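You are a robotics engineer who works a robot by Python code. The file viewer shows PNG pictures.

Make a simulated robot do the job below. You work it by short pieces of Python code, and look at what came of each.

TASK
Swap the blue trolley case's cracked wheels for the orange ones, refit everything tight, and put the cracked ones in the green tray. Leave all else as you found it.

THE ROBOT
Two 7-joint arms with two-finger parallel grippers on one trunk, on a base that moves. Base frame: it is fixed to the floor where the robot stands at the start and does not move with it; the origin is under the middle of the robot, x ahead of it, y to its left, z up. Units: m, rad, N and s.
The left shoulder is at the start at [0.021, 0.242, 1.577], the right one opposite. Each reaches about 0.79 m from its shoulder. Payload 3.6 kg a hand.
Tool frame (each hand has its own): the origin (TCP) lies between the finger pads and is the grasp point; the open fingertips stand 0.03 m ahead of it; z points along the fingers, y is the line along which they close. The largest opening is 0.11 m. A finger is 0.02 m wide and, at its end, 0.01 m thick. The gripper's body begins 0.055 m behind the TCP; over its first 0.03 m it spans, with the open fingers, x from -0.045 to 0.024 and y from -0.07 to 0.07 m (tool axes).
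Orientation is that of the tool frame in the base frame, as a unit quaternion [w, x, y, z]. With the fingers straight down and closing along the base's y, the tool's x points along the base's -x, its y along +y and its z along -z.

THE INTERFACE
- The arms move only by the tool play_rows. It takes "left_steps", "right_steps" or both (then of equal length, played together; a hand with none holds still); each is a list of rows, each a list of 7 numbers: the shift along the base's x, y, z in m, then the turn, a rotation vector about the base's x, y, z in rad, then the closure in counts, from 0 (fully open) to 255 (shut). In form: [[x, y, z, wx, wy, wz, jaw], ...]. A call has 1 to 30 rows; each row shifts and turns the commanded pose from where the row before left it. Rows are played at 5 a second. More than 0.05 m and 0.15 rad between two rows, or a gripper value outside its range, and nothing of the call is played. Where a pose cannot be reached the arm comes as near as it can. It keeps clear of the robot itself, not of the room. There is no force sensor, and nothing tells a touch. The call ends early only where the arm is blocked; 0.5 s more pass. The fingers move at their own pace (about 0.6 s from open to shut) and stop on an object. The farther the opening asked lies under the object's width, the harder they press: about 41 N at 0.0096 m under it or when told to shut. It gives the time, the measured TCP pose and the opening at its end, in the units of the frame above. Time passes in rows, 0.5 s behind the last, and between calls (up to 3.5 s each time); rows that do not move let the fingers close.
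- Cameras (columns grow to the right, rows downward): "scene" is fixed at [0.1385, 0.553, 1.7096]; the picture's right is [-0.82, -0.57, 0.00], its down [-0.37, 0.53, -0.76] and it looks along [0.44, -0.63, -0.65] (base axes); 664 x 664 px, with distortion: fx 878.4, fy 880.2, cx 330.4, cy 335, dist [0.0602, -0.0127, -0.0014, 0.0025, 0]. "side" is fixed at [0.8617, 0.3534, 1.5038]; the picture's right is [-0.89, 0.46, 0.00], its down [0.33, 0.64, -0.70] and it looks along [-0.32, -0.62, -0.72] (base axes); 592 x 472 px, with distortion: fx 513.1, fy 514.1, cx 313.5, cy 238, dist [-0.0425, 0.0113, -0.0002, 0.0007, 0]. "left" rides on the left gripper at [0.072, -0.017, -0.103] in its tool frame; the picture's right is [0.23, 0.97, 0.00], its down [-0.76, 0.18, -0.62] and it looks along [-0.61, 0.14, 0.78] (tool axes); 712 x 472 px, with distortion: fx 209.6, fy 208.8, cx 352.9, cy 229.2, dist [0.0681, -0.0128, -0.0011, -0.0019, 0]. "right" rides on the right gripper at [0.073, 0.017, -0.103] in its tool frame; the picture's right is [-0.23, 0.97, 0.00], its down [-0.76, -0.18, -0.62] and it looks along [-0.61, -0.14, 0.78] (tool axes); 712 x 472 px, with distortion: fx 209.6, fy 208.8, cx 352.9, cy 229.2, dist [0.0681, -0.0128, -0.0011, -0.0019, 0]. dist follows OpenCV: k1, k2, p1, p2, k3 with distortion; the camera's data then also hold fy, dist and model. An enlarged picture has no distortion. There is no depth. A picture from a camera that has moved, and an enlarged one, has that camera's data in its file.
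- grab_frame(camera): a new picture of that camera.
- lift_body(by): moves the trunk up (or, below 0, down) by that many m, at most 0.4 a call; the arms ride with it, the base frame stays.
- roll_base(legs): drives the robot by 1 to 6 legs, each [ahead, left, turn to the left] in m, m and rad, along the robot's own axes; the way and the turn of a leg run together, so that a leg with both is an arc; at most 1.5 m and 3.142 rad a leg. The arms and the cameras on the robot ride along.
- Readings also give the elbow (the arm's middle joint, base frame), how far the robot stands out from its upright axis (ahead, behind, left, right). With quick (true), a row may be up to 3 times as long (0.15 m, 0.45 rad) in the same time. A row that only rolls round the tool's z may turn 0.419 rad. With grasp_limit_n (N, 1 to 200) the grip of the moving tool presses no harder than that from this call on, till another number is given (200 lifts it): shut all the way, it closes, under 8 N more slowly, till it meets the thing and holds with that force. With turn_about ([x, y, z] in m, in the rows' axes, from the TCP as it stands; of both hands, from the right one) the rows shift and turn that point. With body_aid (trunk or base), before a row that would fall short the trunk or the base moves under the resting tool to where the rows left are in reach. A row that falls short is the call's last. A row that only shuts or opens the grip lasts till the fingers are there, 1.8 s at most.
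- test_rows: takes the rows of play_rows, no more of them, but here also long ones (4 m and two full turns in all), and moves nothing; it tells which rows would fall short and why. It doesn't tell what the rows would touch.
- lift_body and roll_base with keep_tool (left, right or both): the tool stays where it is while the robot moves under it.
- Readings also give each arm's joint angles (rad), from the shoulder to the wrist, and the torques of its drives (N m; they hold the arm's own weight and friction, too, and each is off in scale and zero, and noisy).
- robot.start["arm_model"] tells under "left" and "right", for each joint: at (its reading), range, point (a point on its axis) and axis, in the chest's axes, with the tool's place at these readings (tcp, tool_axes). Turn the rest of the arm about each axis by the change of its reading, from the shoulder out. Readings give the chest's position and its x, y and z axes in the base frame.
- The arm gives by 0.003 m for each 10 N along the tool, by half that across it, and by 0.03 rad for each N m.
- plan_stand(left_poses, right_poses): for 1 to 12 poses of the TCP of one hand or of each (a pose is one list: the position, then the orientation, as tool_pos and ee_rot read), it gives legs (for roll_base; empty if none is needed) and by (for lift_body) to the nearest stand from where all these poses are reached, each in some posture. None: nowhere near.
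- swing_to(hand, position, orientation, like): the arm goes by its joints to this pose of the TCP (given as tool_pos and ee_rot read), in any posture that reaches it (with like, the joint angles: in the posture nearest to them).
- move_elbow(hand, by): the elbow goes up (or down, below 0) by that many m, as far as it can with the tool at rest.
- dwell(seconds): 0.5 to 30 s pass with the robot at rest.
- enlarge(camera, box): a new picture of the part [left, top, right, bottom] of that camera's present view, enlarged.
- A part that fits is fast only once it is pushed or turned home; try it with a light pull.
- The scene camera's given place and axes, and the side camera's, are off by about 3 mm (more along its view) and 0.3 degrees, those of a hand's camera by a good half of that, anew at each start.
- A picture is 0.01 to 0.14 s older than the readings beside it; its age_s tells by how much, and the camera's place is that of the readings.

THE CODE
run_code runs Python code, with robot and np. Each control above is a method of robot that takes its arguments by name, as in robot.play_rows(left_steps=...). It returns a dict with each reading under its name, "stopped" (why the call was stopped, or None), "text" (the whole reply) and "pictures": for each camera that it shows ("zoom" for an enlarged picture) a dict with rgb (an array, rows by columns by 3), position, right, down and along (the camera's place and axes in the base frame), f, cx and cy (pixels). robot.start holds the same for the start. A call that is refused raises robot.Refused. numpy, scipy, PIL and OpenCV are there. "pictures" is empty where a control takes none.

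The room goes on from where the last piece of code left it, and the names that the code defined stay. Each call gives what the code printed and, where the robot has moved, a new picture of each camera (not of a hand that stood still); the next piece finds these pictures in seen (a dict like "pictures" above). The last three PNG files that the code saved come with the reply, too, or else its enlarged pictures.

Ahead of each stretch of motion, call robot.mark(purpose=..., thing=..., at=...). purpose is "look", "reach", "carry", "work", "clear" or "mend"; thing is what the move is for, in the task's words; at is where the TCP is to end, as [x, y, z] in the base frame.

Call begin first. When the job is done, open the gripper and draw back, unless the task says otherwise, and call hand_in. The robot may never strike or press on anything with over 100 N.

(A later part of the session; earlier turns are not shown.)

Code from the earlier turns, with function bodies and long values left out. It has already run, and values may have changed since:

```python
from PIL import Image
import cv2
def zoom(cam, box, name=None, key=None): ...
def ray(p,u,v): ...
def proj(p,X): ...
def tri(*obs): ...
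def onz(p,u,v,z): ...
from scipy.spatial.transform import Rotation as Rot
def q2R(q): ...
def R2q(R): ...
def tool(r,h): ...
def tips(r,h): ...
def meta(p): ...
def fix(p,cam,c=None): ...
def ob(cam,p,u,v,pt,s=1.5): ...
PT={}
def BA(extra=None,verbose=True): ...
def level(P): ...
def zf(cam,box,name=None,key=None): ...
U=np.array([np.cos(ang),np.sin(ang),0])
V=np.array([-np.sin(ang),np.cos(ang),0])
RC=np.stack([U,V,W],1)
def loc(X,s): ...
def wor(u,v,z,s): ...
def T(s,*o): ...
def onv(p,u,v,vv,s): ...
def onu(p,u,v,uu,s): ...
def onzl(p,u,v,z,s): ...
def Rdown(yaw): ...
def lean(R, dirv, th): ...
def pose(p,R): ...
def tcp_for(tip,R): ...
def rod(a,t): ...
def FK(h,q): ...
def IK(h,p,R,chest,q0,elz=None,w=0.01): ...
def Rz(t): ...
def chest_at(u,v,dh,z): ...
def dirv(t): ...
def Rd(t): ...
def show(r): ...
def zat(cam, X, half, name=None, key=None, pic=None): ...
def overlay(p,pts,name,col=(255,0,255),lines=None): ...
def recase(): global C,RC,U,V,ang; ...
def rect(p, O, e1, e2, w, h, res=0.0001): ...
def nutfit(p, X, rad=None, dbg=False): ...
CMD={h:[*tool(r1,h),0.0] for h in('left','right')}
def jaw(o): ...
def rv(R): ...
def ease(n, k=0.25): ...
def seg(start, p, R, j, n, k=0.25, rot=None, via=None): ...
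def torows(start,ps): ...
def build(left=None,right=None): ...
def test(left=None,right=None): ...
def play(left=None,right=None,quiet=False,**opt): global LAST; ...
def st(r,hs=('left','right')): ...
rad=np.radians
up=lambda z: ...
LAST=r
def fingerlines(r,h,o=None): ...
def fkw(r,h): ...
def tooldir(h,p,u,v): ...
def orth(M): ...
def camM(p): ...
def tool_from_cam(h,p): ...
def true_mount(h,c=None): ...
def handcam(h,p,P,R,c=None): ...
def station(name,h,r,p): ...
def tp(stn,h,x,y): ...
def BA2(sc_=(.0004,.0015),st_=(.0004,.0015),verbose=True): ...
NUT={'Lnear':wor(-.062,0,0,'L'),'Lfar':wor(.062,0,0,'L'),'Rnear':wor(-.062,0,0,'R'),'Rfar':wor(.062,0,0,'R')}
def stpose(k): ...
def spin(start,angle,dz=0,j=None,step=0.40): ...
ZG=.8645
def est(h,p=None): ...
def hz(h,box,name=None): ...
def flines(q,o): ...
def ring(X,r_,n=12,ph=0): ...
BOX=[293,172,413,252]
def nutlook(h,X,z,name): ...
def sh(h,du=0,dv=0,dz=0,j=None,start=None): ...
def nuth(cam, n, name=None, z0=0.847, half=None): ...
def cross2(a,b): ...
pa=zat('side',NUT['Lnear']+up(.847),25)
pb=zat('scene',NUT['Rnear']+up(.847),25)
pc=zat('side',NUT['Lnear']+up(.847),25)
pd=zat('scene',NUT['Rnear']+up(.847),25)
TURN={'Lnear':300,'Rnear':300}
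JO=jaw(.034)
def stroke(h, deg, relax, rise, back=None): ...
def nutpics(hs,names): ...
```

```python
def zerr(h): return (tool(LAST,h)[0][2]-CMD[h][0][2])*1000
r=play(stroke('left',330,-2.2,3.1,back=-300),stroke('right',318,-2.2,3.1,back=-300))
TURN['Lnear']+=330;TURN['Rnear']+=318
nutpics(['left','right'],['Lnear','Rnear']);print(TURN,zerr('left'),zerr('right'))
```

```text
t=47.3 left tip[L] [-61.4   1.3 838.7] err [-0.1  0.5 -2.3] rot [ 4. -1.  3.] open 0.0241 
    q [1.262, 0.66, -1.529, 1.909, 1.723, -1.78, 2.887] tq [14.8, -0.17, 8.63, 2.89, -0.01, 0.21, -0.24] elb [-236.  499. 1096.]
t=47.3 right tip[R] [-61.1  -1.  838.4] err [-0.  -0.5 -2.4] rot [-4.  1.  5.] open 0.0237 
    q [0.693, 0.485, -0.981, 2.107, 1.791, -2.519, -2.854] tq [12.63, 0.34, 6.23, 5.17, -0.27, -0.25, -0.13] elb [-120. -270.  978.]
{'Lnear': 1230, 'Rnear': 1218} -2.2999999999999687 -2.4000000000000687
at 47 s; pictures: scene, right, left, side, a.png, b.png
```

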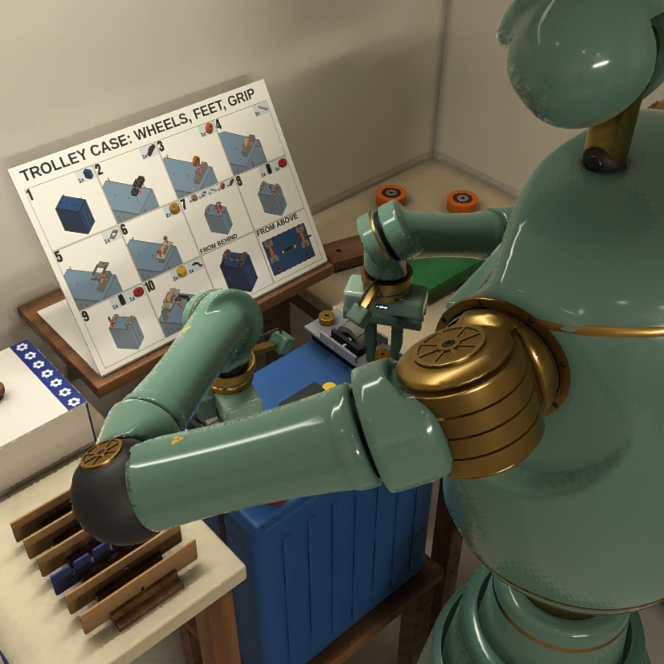

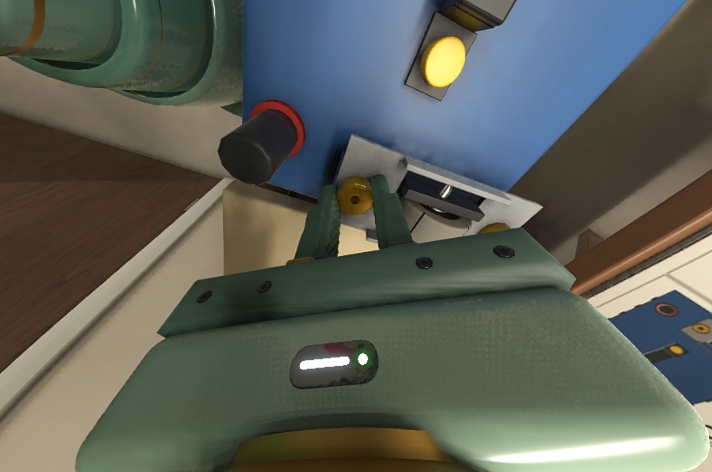

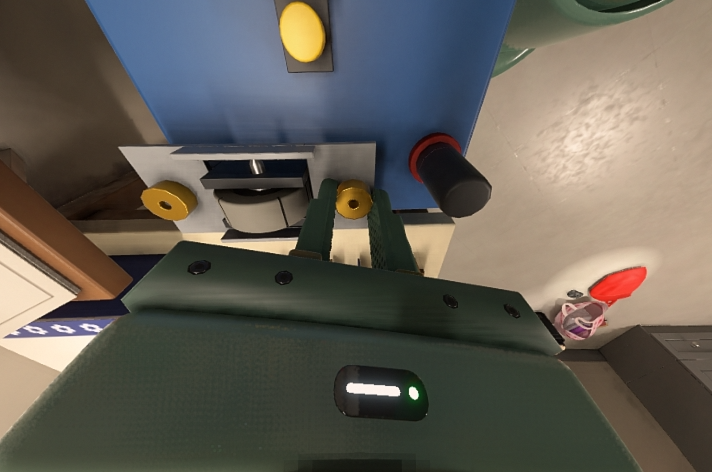

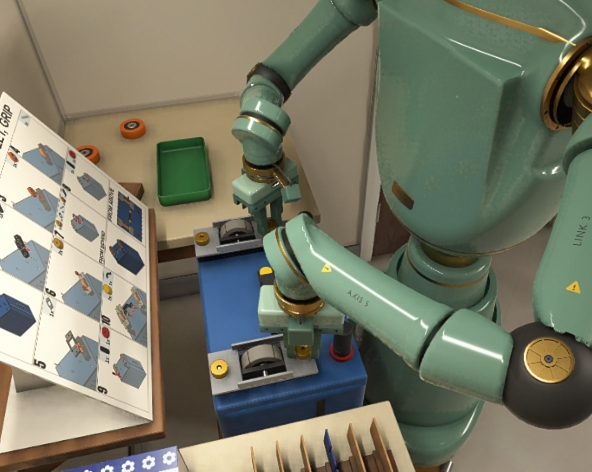

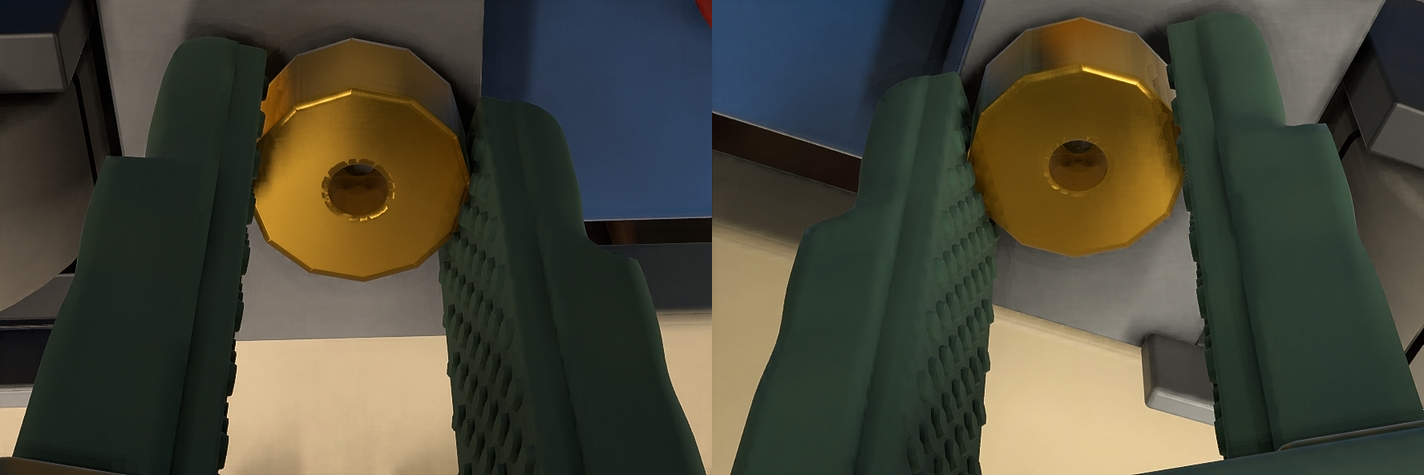

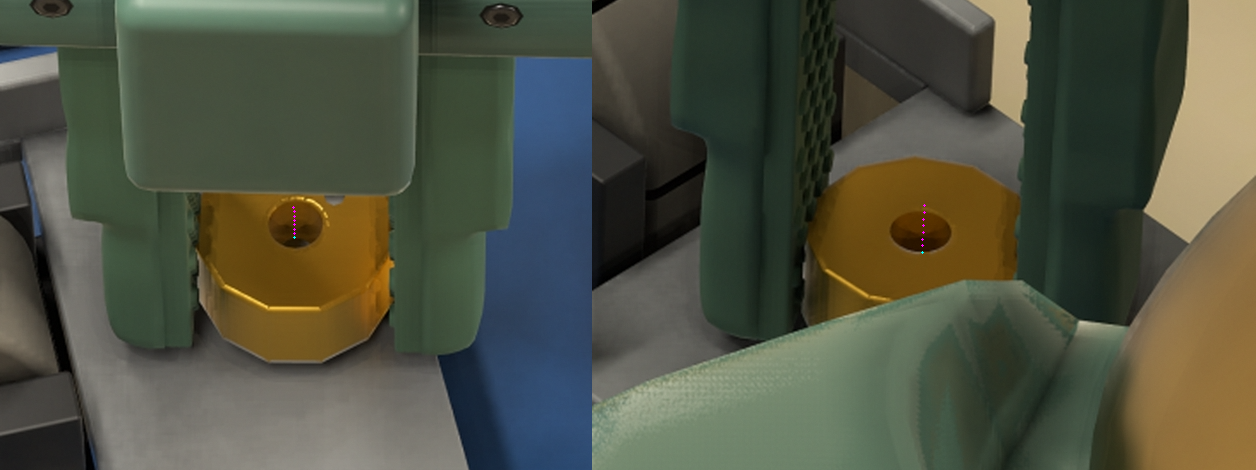

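```python
def stroke(h,deg,relax,rise,back=None):
    back=-deg if back is None else back
    ps=[sh(h,dz=relax)]
    a=ps[-1];ps+=[(a[0],a[1],JO)];ps+=spin(ps[-1],rad(back),step=.414);a=ps[-1];ps+=[(a[0],a[1],255)]
    ps+=spin(ps[-1],rad(deg),rise*1e-3,step=.414);return ps
for k in range(3):
    r=play(stroke('left',330,-2.3,3.2),stroke('right',330,-2.3,3.2))
    TURN['Lnear']+=330;TURN['Rnear']+=330;print(TURN,zerr('left'),zerr('right'))
    if max(zerr('left'),zerr('right'))>-1.3: break
nutpics(['left','right'],['Lnear','Rnear'])
```

```text
t=55.3 left tip[L] [-61.9   0.1 840. ] err [-0.6 -0.6 -1.9] rot [ 1.  1. -1.] open 0.0238 
    q [1.258, 0.661, -1.518, 1.913, 1.726, -1.787, 2.882] tq [13.01, 0.8, 6.67, 1.81, -0.01, -0.08, -0.24] elb [-233.  500. 1096.]
t=55.3 right tip[R] [-61.   -0.6 841. ] err [ 0.2 -0.3 -0.7] rot [3. 7. 2.] open 0.0237 
    q [0.679, 0.476, -0.955, 2.105, 1.81, -2.545, -2.847] tq [10.75, 0.4, 4.07, 4.29, 0.08, -0.07, -0.03] elb [-120. -271.  976.]
{'Lnear': 1560, 'Rnear': 1548} -1.9000000000000128 -0.7000000000000339
at 55 s; pictures: scene, side, a.png, b.png
```

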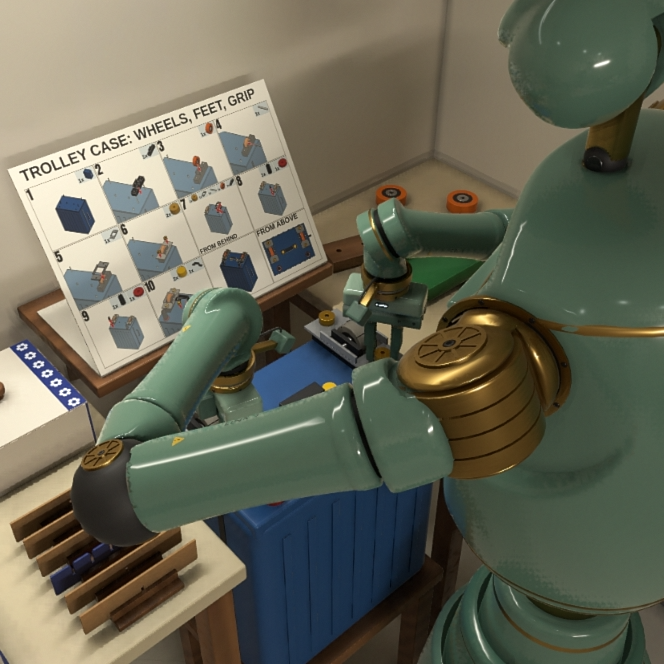

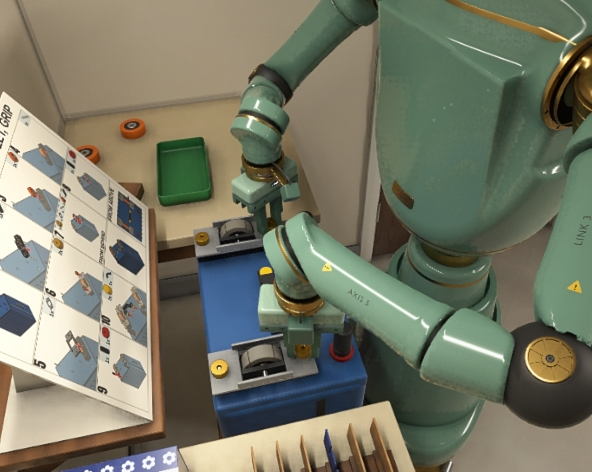

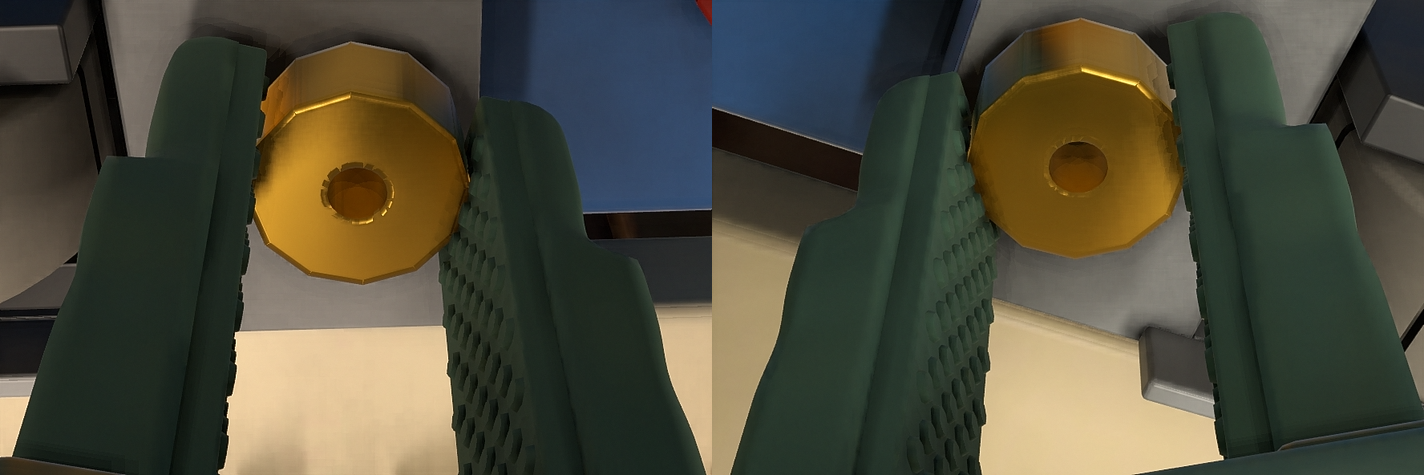

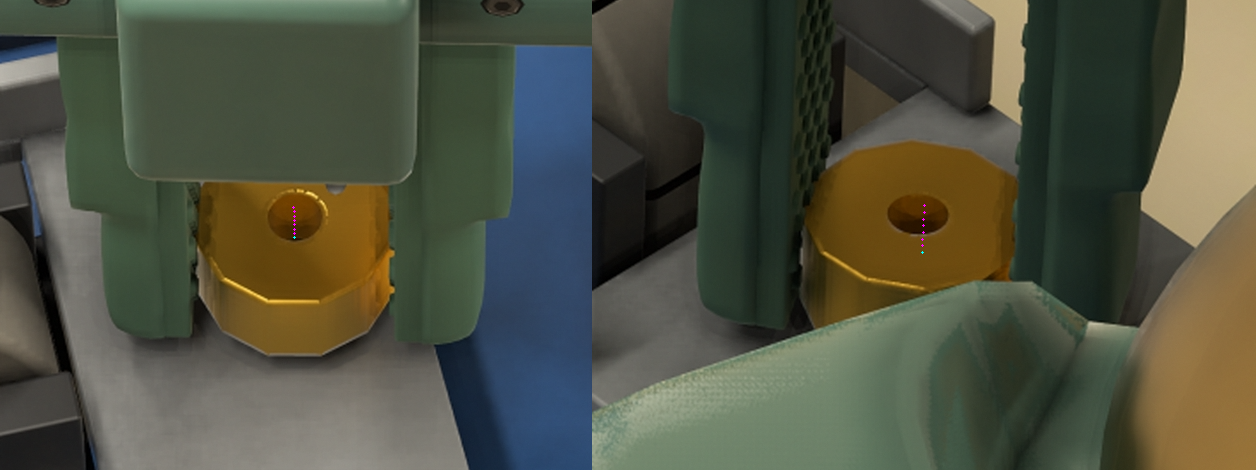

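```python
robot.mark(purpose='carry',thing="the near nuts, off their studs",at=list(map(float,CMD['left'][0]+up(.004))))
r=play([sh('left',dz=2),sh('left',dz=4)],[sh('right',dz=2),sh('right',dz=4)])
nutpics(['left','right'],['Lnear','Rnear']);print(zerr('left'),zerr('right'))
```

```text
t=56.2 left tip[L] [-61.3   0.2 844.9] err [ 0.  -0.5 -1. ] rot [ 1.  1. -4.] open 0.0238 
    q [1.265, 0.665, -1.518, 1.92, 1.737, -1.794, 2.887] tq [12.64, 0.64, 6.61, 1.71, -0.05, 0.01, -0.25] elb [-238.  501. 1100.]
t=56.2 right tip[R] [-59.4   0.9 843.9] err [ 1.8  1.2 -1.8] rot [3. 7. 2.] open 0.0237 
    q [0.696, 0.483, -0.963, 2.112, 1.829, -2.548, -2.831] tq [10.53, 0.44, 3.65, 4.27, 0.13, -0.09, -0.11] elb [-118. -273.  977.]
-1.0000000000000009 -1.8000000000000238
at 56 s; pictures: scene, right, left, side, a.png, b.png
```

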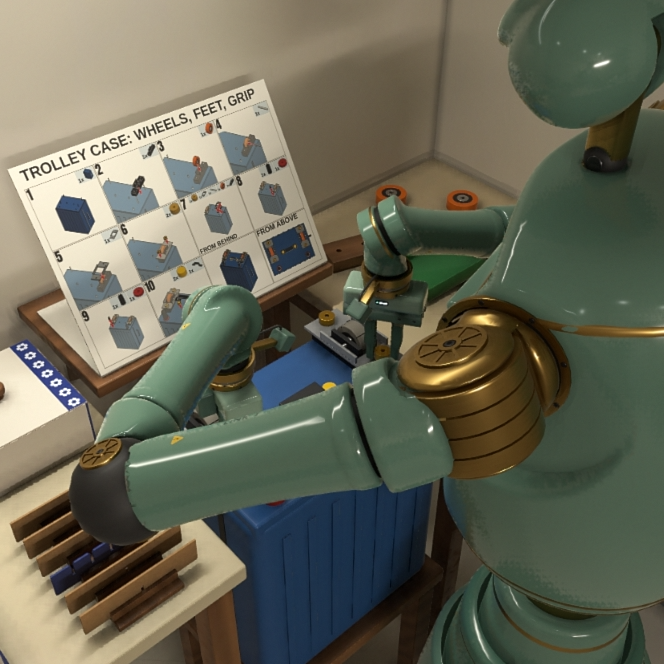

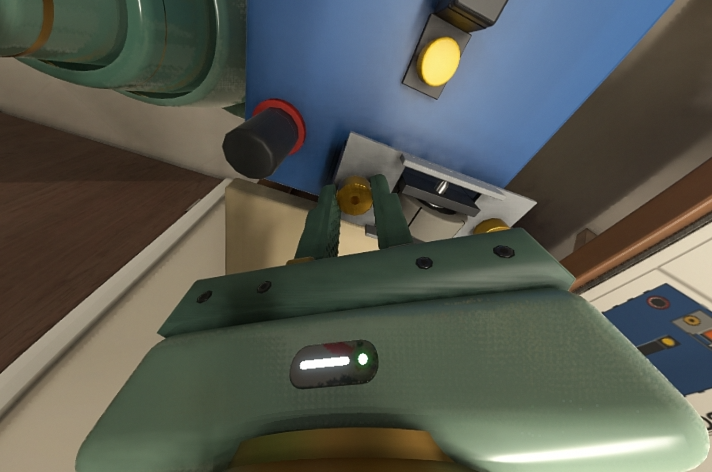

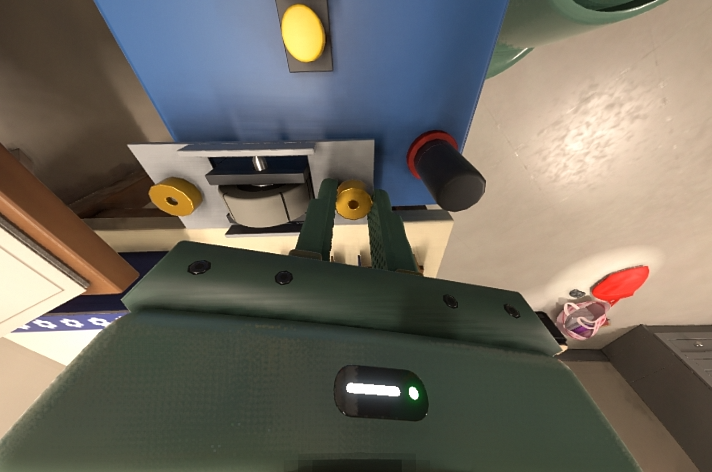

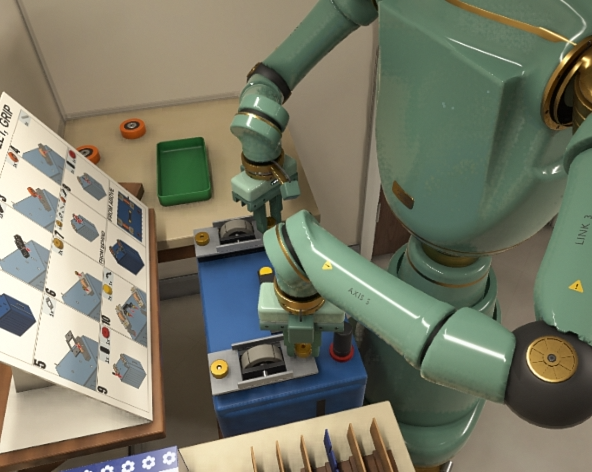

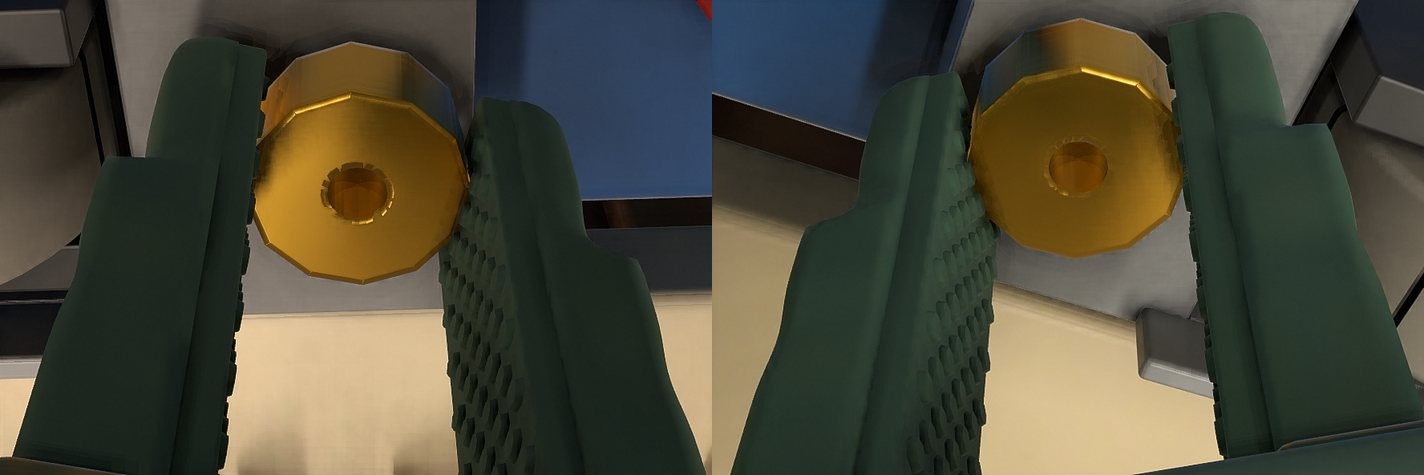

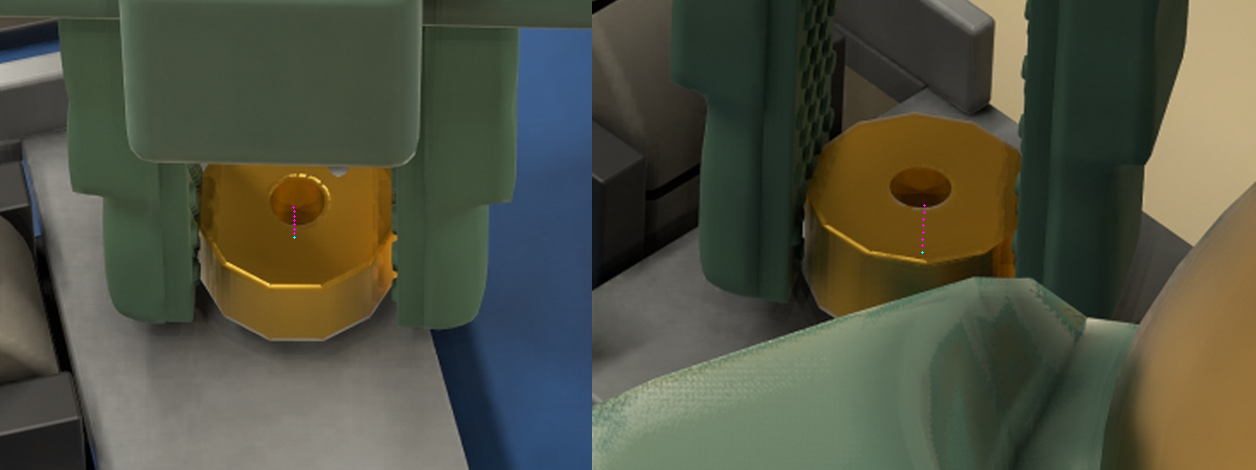

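```python
def tof(R):
    x=R[:,0];return np.degrees(np.arctan2(x@V,x@U))
TT={'left':255.,'right':483.}
print(tof(CMD['left'][1]),tof(CMD['right'][1]))
def arc(h,p,t,j,n,via,k=.3,start=None,t0=None):
    t0=TT[h] if t0 is None else t0
    return seg(start or CMD[h],p,Rd(rad(t)),j,n,k,rot=[0,0,rad(t-t0)],via=via)
PARK={'Lnear':wor(-.105,-.078,.798,'L'),'Lfar':wor(-.105,-.135,.798,'L'),'Rnear':wor(-.062,-.112,.78,'R'),'Rfar':wor(.03,-.112,.78,'R')}
a=sh('left',dz=8);b=sh('right',dz=8)
pl=[a]+arc('left',PARK['Lnear']+up(.046),150,255,15,[a[0]+up(.02),wor(-.08,-.07,.905,'L'),PARK['Lnear']+up(.095)],start=a)
pr=[b]+arc('right',PARK['Rnear']+up(.046),378,255,15,[b[0]+up(.02),PARK['Rnear']+up(.125),PARK['Rnear']+up(.10)],start=b)
pl+=seg(pl[-1],PARK['Lnear']+up(.0342),pl[-1][1],255,3);pr+=seg(pr[-1],PARK['Rnear']+up(.0342),pr[-1][1],255,3)
def trace(ps,s_): 
    for p,R,j in ps: print((loc(p+R[:,2]*.03,s_)*1000).round().astype(int),end=' ')
    print()
trace(pl,'L');trace(pr,'R');t=test(pl,pr)
if 'every row' in t['text']:
    robot.mark(purpose='carry',thing="the near nuts, set aside",at=list(map(float,pl[-1][0])))
    r=play(pl,pr);TT={'left':150.,'right':378.}
    Image.fromarray(np.hstack([hz('left',BOX)['rgb'],hz('right',BOX)['rgb']])).save('a.png')
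    zat('side',PARK['Lnear']+up(.01),45,'b.png');zat('side',PARK['Rnear']+up(.01),45,'c.png')
```

```text
-105.0000000000001 122.99999999999996
[-61   1 854] [-61   0 856] [-62  -2 859] [-63  -6 863] [-66 -13 866] [-69 -23 868] [-74 -34 869] [-79 -45 868] [-85 -55 865] [-90 -64 861] [-95 -70 854] [-100  -74  846] [-103  -77  837] [-104  -78  828] [-105  -78  820] [-105  -78  814] [-105  -78  810] [-105  -78  806] [-105  -78  802] 
[-61   0 854] [-61  -1 856] [-61  -4 859] [-61 -10 862] [-61 -22 865] [-61 -37 867] [-61 -54 866] [-62 -70 864] [-62 -84 860] [-62 -95 853] [ -62 -104  844] [ -62 -109  833] [ -62 -111  822] [ -62 -112  812] [ -62 -112  803] [ -62 -112  796] [ -62 -112  792] [ -62 -112  788] [ -62 -112  784] 
left_steps 19 max step 0.0121 0.154
right_steps 19 max step 0.0166 0.154
every row is in reach
Traceback (most recent call last):
  File "code39", line 20, in <module>
    r=play(pl,pr);TT={'left':150.,'right':378.}
  File "code23", line 46, in play
    r=robot.play_rows(**{k:v[i:i+sz] for k,v in kw.items()},**opt);LAST=r
Refused: row 6 steps farther than a row can; nothing moved
at 56 s; pictures: scene, side
```

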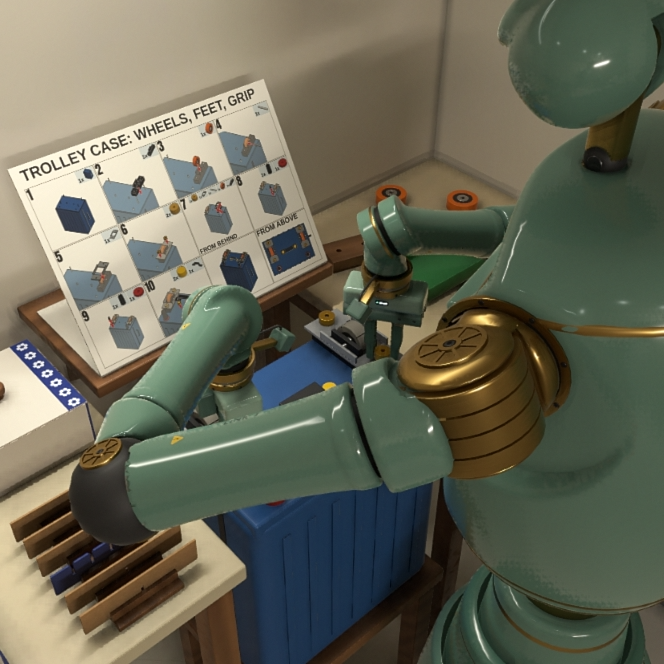

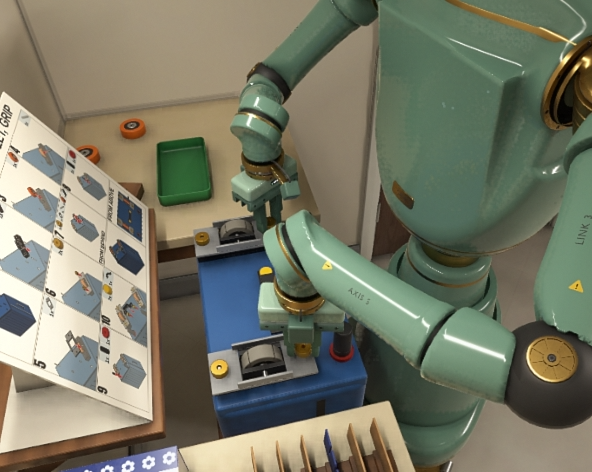

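```python
pl=[a]+arc('left',PARK['Lnear']+up(.046),150,255,16,[a[0]+up(.02),wor(-.08,-.07,.905,'L'),PARK['Lnear']+up(.095)],start=a)
pr=[b]+arc('right',PARK['Rnear']+up(.046),378,255,16,[b[0]+up(.02),PARK['Rnear']+up(.125),PARK['Rnear']+up(.10)],start=b)
pl+=seg(pl[-1],PARK['Lnear']+up(.0342),pl[-1][1],255,3);pr+=seg(pr[-1],PARK['Rnear']+up(.0342),pr[-1][1],255,3)
robot.mark(purpose='carry',thing="the near nuts, set aside",at=list(map(float,pl[-1][0])))
r=play(pl,pr);TT={'left':150.,'right':378.}
Image.fromarray(np.hstack([hz('left',BOX)['rgb'],hz('right',BOX)['rgb']])).save('a.png')
zat('side',PARK['Lnear']+up(.01),45,'b.png');zat('side',PARK['Rnear']+up(.01),45,'c.png')
```

```text
t=60.5 left tip[L] [-104.8  -78.1  801.3] err [ 0.3 -0.1 -0.9] rot [-2.  2. -2.] open 0.0238 
    q [1.072, 0.496, -1.503, 1.972, 1.587, -1.902, 1.3] tq [10.94, 0.15, 5.05, 2.02, -0.22, -0.16, -0.2] elb [-228.  454. 1040.]
t=60.5 right tip[R] [ -61.9 -112.6  781.3] err [-0.  -0.7 -2.9] rot [ 1. -2. -3.] open 0.0237 
    q [0.449, 0.84, -0.873, 2.173, 1.449, -2.026, -1.529] tq [6.88, 4.23, 4.44, 4.73, -0.08, -0.09, -0.19] elb [-174. -382. 1001.]
at 61 s; pictures: scene, right, left, side, a.png, b.png, c.png
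```

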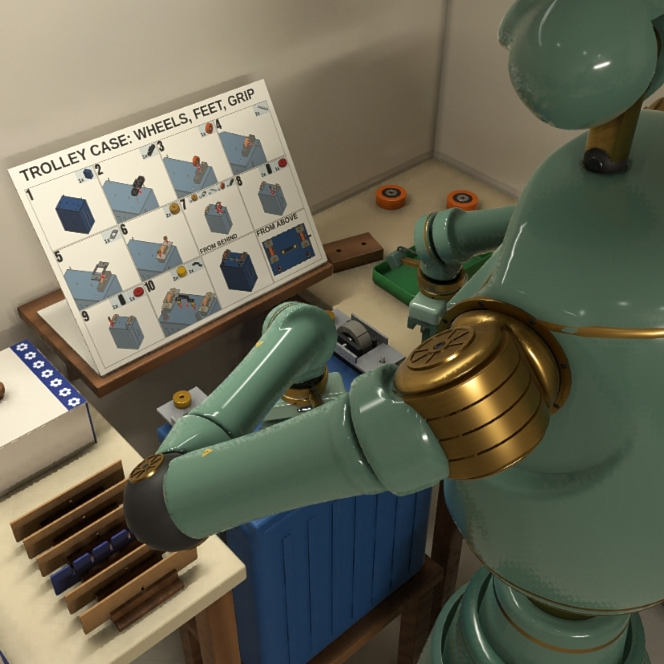

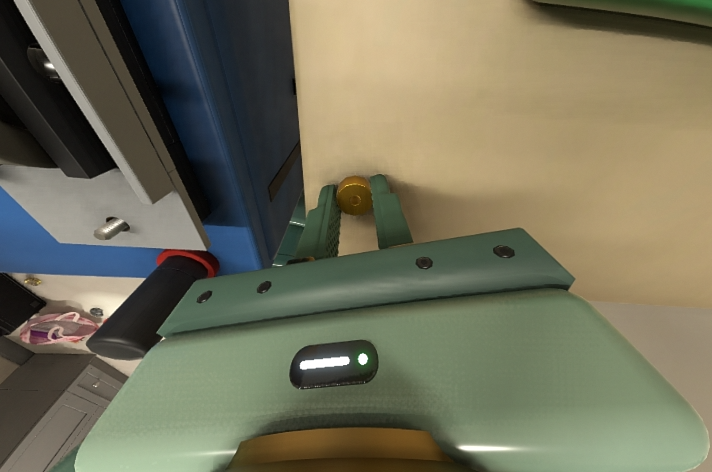

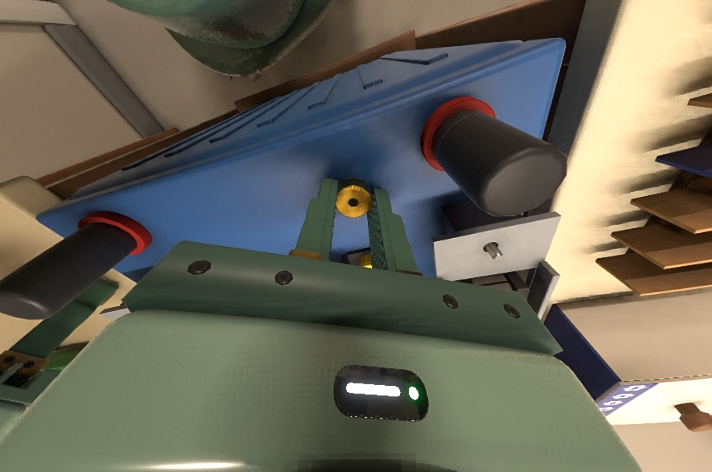

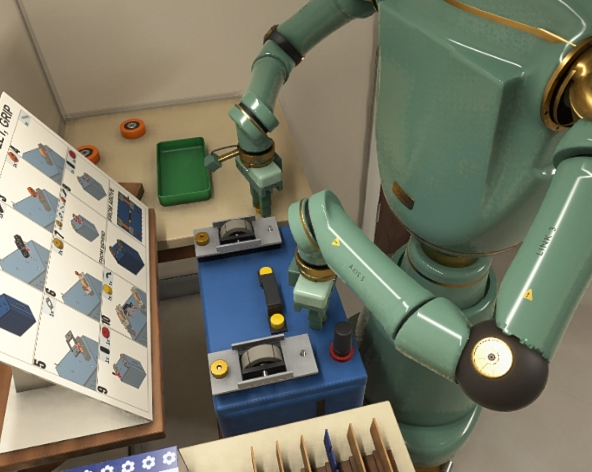

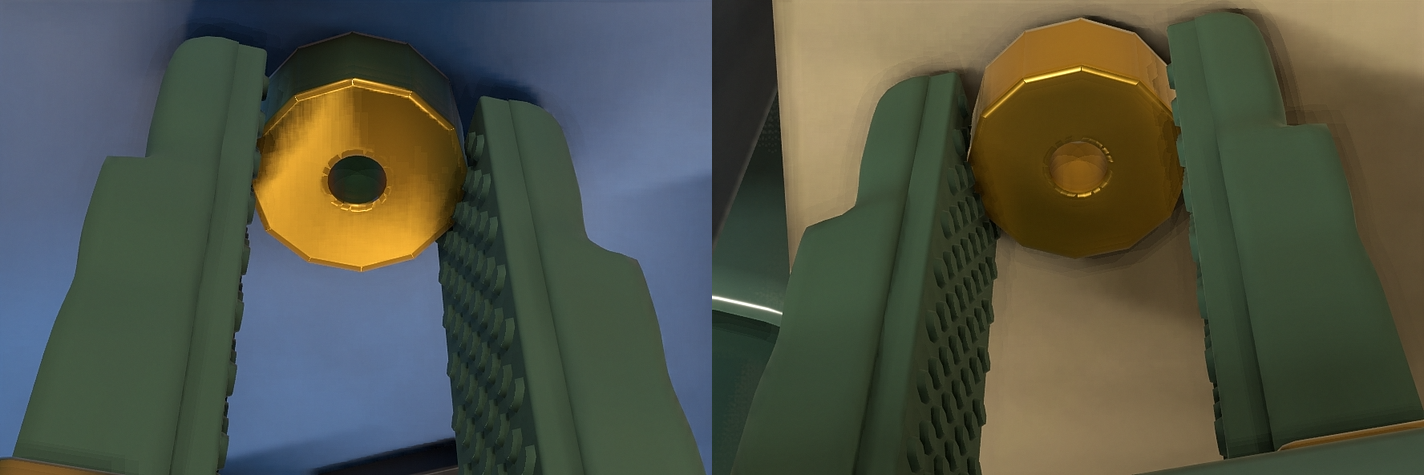

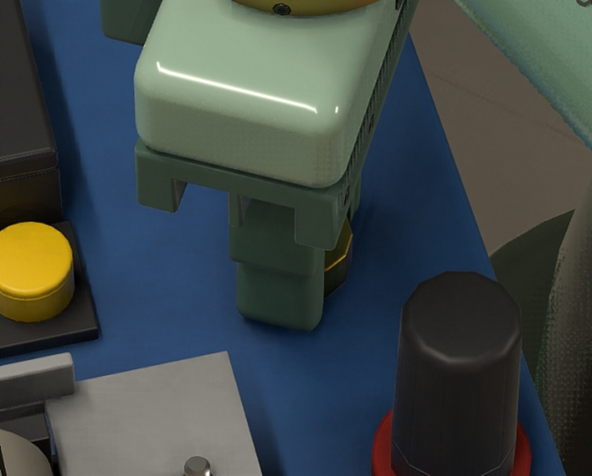

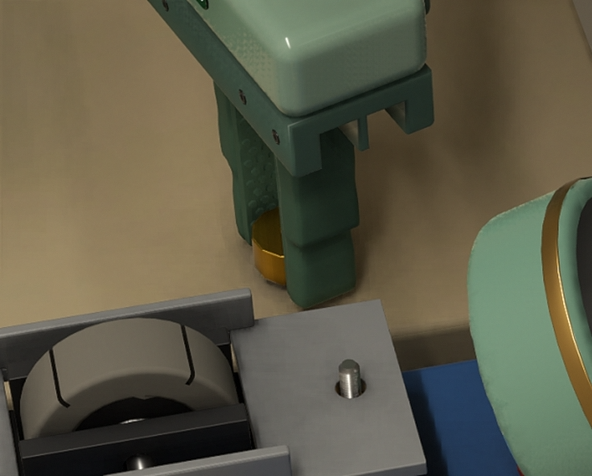

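```python
def sync(h,k=1.0):
    P,R=est(h);CMD[h][0]=CMD[h][0]+k*(P-CMD[h][0]);d=rv(R@CMD[h][1].T);CMD[h][1]=Rot.from_rotvec(d*.5*k).as_matrix()@CMD[h][1]
for h in('left','right'):
    P,R=est(h);print(h,((P-CMD[h][0])@RC*1000).round(1))
CMD['left'][0]=CMD['left'][0]+up(-.001);CMD['right'][0]=CMD['right'][0]+up(-.002)
a=sh('left',j=JO);b=sh('right',j=JO)
robot.mark(purpose='clear',thing="the near nuts",at=list(map(float,a[0]+up(.02))))
a2=sh('left',dz=15,start=a);b2=sh('right',dz=15,start=b)
pl=[a,a2]+arc('left',NUT['Lfar']+up(ZG+.016),45,JO,21,[a2[0]+up(.09),wor(-.05,-.06,.93,'L'),NUT['Lfar']+up(.93),NUT['Lfar']+up(.92)],start=a2,k=.2)
pr=[b,b2]+arc('right',NUT['Rfar']+up(ZG+.016),225,JO,21,[b2[0]+up(.11),wor(-.02,-.09,.935,'R'),NUT['Rfar']+up(.93),NUT['Rfar']+up(.92)],start=b2,k=.15)
pl+=seg(pl[-1],NUT['Lfar']+up(ZG),pl[-1][1],JO,3);pr+=seg(pr[-1],NUT['Rfar']+up(ZG),pr[-1][1],JO,3)
trace(pl,'L');trace(pr,'R');t=test(pl,pr)
t=test(pl[::4]+[pl[-1]]+spin(pl[-1],rad(230)),pr[::4]+[pr[-1]]+spin(pr[-1],rad(232)))
```

```text
left [-0.2 -0.6 -0.5]
right [-0.5 -0.6 -3. ]
[-105  -78  801] [-105  -78  816] [-105  -78  825] [-104  -77  837] [-100  -76  850] [-94 -74 863] [-85 -70 874] [-73 -65 882] [-59 -59 888] [-44 -52 892] [-28 -45 894] [-12 -37 895] [  3 -30 895] [ 18 -23 894] [ 30 -16 892] [ 41 -11 888] [ 49  -7 884] [ 56  -3 879] [ 59  -1 873] [ 61   0 866] [ 62   0 860] [ 62   0 855] [ 62   0 850] [ 62   0 846] [ 62   0 839] [ 62   0 834] 
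[ -62 -112  782] [ -62 -112  797] [ -62 -112  809] [ -61 -111  824] [ -58 -109  842] [ -52 -106  859] [ -45 -100  872] [-36 -93 881] [-26 -85 888] [-15 -75 892] [ -4 -65 895] [  8 -54 896] [ 19 -44 896] [ 29 -34 895] [ 38 -25 893] [ 46 -17 890] [ 52 -11 886] [ 56  -6 881] [ 60  -3 875] [ 61  -1 868] [ 62   0 861] [ 62   0 855] [ 62   0 850] [ 62   0 846] [ 62   0 839] [ 62   0 834] 
left_steps 26 max step 0.0177 0.101
right_steps 26 max step 0.0183 0.142
every row is in reach
left_steps 19 max step 0.0693 0.406
right_steps 19 max step 0.0609 0.568
every row is in reach
at 61 s; pictures: scene, side
```

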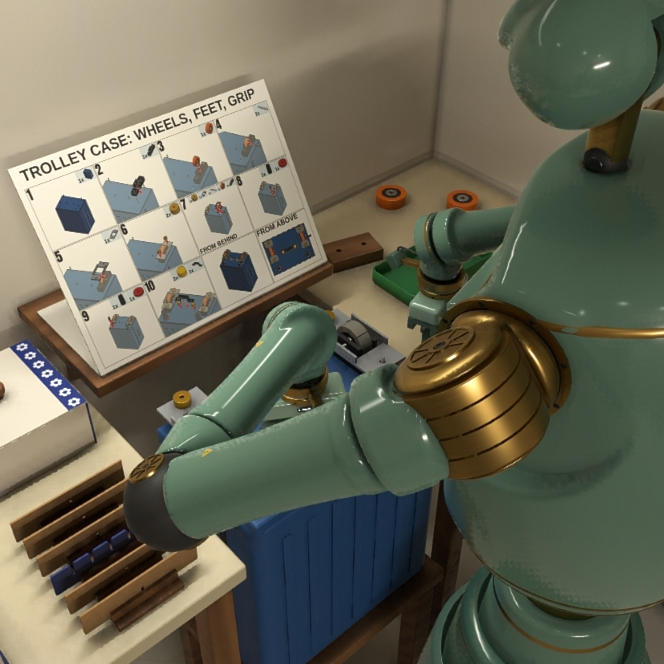

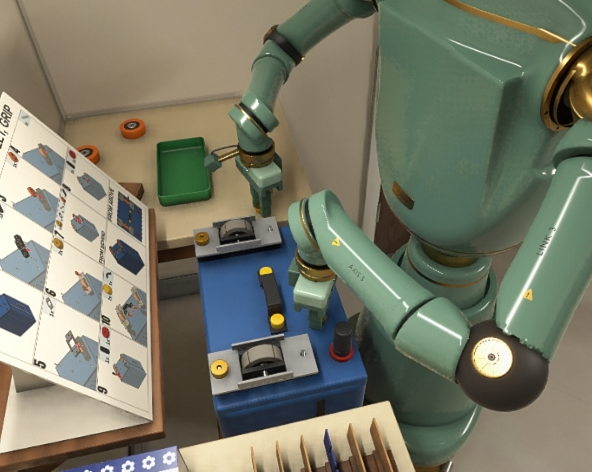

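```python
robot.mark(purpose='reach',thing="the far nuts",at=list(map(float,pl[-1][0])))
r=play(pl,pr);TT={'left':45.,'right':225.}
ql,Xl=nutlook('left',NUT['Lfar'],.8455,'a.png');qr,Xr=nutlook('right',NUT['Rfar'],.8455,'b.png')
zat('side',NUT['Lfar']+up(.85),45,'c.png')
```

```text
t=66.4 left tip[L] [ 61.    1.7 834.3] err [-1.   1.7 -0.2] rot [-0. -0. -3.] open 0.0338 
    q [1.115, 0.325, -1.117, 1.314, 1.644, -2.009, -1.094] tq [14.62, -0.96, 4.65, 2.65, 0.22, -0.01, -0.17] elb [-194.  413. 1053.]
t=66.4 right tip[R] [ 62.6   0.9 835.9] err [0.8 1.  1.4] rot [-3.  5. -1.] open 0.0339 
    q [1.07, 0.532, -1.197, 1.667, 1.716, -2.009, 1.14] tq [13.97, 1.58, 5.81, 4.16, 0.04, -0.11, -0.13] elb [ -51. -265. 1052.]
left nut-tool (u,v) [ 0.93 -0.89] nut-model [-0.66  0.23] tipz 834.2 r 12.65 ph 30.0
right nut-tool (u,v) [ 0.9  -0.38] nut-model [0.97 0.92] tipz 835.5 r 12.53 ph 30.0
at 66 s; pictures: scene, right, left, side, a.png, b.png, c.png
```

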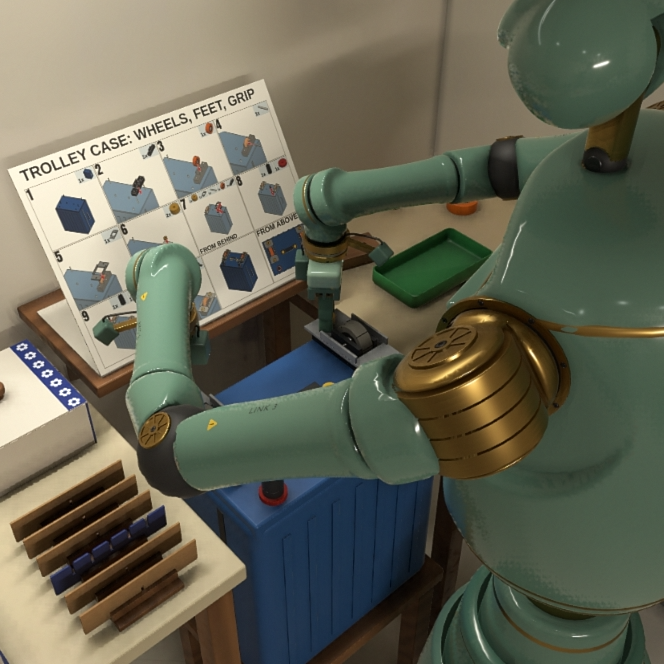

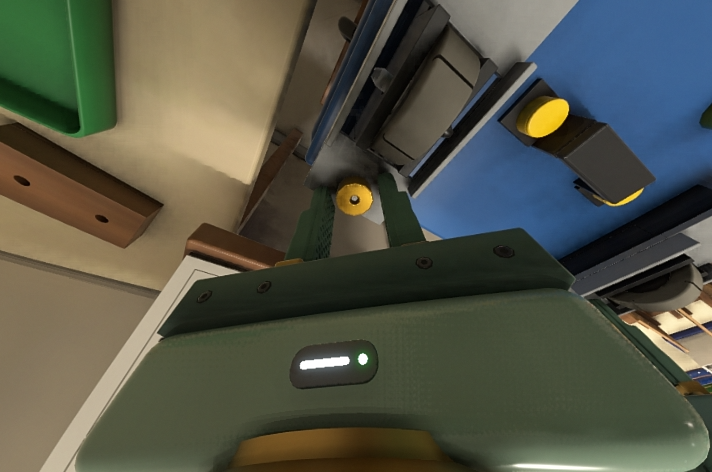

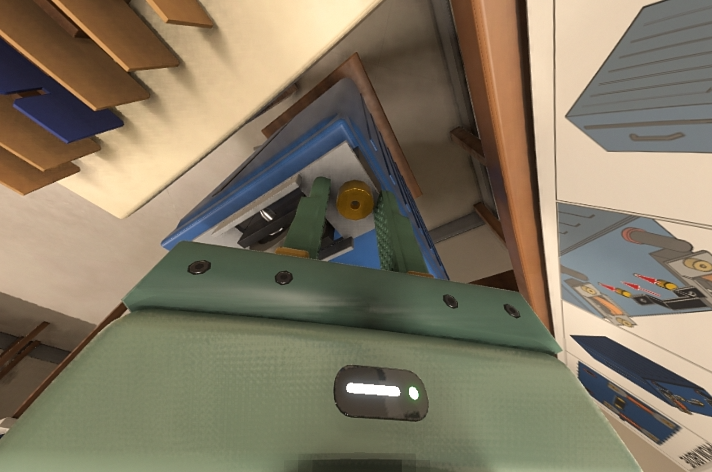

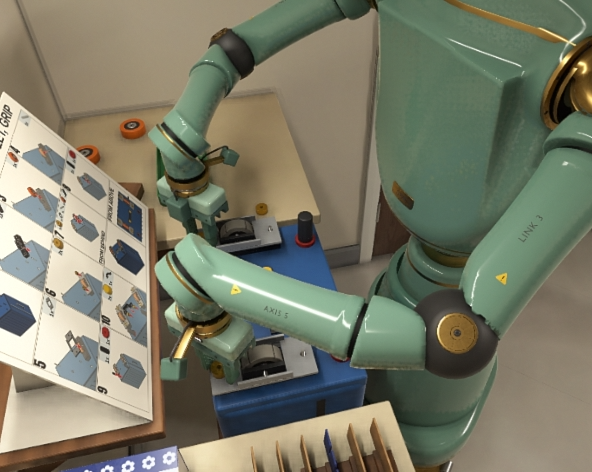

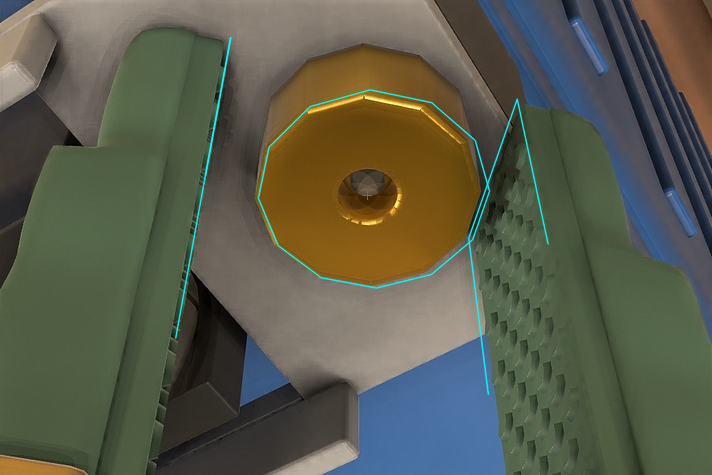

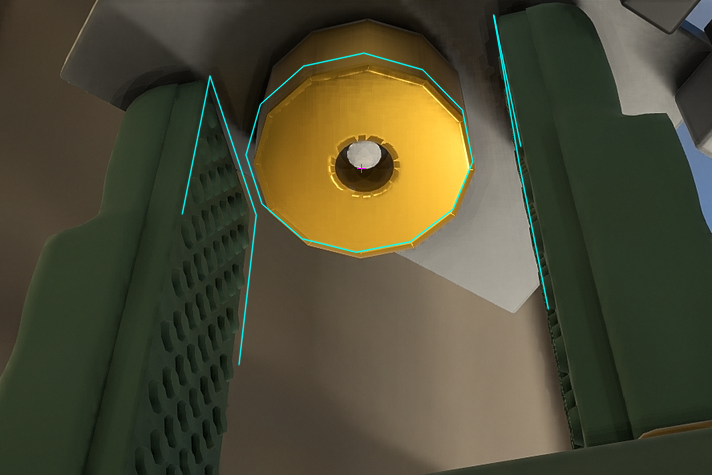

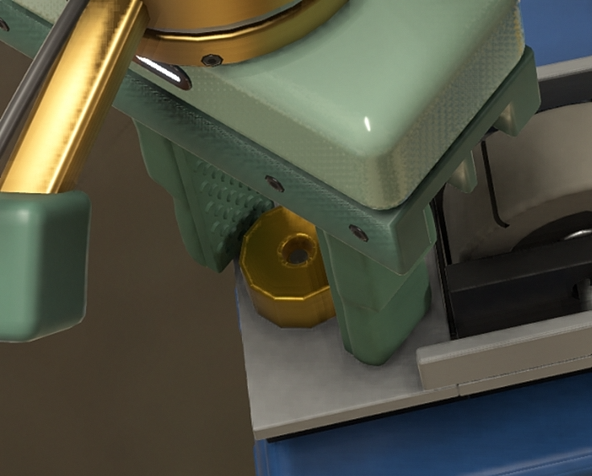

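```python
sc=fix(seen['scene'],'scene');sd=fix(seen['side'],'side')
X,e=tri((sc,104,331),(sd,173,369));P,R=est('left');print(R.T@(X-P),e)
X,e=tri((sc,382,251),(sd,230,157));P,R=est('right');print(R.T@(X-P),e)
A_=[tri((sc,263,79),(sd,4,91))[0],tri((sc,327,261),(sd,149,207))[0],tri((sc,101,375),(sd,153,421))[0]]
nrm=np.cross(A_[0]-A_[1],A_[2]-A_[1]);nrm/=np.linalg.norm(nrm);nrm*=-np.sign(nrm@U);print(nrm@RC)
for n in('Lfar','Rfar'): print(n,[(round(float((NUT[n]+U*r_+up(z)-A_[1])@nrm),3)) for r_,z in((.085,.98),(.075,.92))])
```

```text
[ 0.0825 -0.0188 -0.1139] [0.38, 0.38]
[ 0.0806  0.0199 -0.1152] [2.62, 2.62]
[-0.8637  0.01    0.504 ]
Lfar [0.063, 0.041]
Rfar [0.06, 0.039]
at 66 s; pictures: none, as the robot has not moved
```

```python
def stroke(h,deg,rise,back=None,extra=0):
    back=-deg if back is None else back
    a=CMD[h];ps=[(a[0],a[1],JO)];ps+=spin(ps[-1],rad(back),step=.414);a=ps[-1];ps+=[(a[0],a[1],255)]
    f=spin(ps[-1],rad(deg),rise*1e-3,step=.414);n=len(f)
    return ps+[(p+up(extra*1e-3*(i+1)/n),R,j) for i,(p,R,j) in enumerate(f)]
robot.mark(purpose='work',thing="unscrew the far nuts",at=list(map(float,NUT['Lfar']+up(ZG+.004))))
a=sh('left',.8,-.8);b=sh('right',.8,-.4,-.6)
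pl=[a,(a[0],a[1],255)];pr=[b,(b[0],b[1],255)]
pl+=spin(pl[-1],rad(228),.0006,step=.414);pr+=spin(pr[-1],rad(230),.0006,step=.414)
r=play(pl,pr);TT={'left':273.,'right':455.};TURN['Lfar']=228;TURN['Rfar']=230
r=play(stroke('left',330,.92),stroke('right',330,.92));TURN['Lfar']+=330;TURN['Rfar']+=330
nutpics(['left','right'],['Lfar','Rfar'])
```

```text
t=69.5 left tip[L] [ 63.2   1.4 835.4] err [0.4 2.1 0.3] rot [1. 2. 1.] open 0.0237 
    q [1.19, 0.347, -1.243, 1.304, 1.693, -1.913, 2.875] tq [14.77, -2.65, 5.78, 2.34, 0.08, 0.5, -0.25] elb [-183.  422. 1070.]
t=69.5 right tip[R] [ 62.    1.  835.5] err [-0.8  1.3  1. ] rot [ 6. -2. -0.] open 0.0236 
    q [0.927, 0.473, -0.991, 1.674, 1.679, -2.19, -2.857] tq [14.34, 0.78, 5.05, 3.5, -0.28, -0.08, -0.07] elb [ -70. -254. 1019.]
t=76.9 left tip[L] [ 60.9   0.1 837.6] err [-2.   1.1  1.6] rot [-4. -2. -4.] open 0.0237 
    q [1.194, 0.351, -1.246, 1.312, 1.698, -1.909, 2.876] tq [15.15, -0.86, 5.91, 1.76, -0.13, 0.05, -0.23] elb [-183.  421. 1072.]
t=76.9 right tip[R] [ 62.1   0.5 835.8] err [-0.7  0.8  0.4] rot [3. 0. 3.] open 0.0236 
    q [0.923, 0.471, -0.983, 1.676, 1.684, -2.204, -2.852] tq [16.8, 1.36, 6.74, 5.19, -0.3, -0.11, -0.12] elb [ -73. -256. 1017.]
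at 77 s; pictures: scene, right, left, side, a.png, b.png
```

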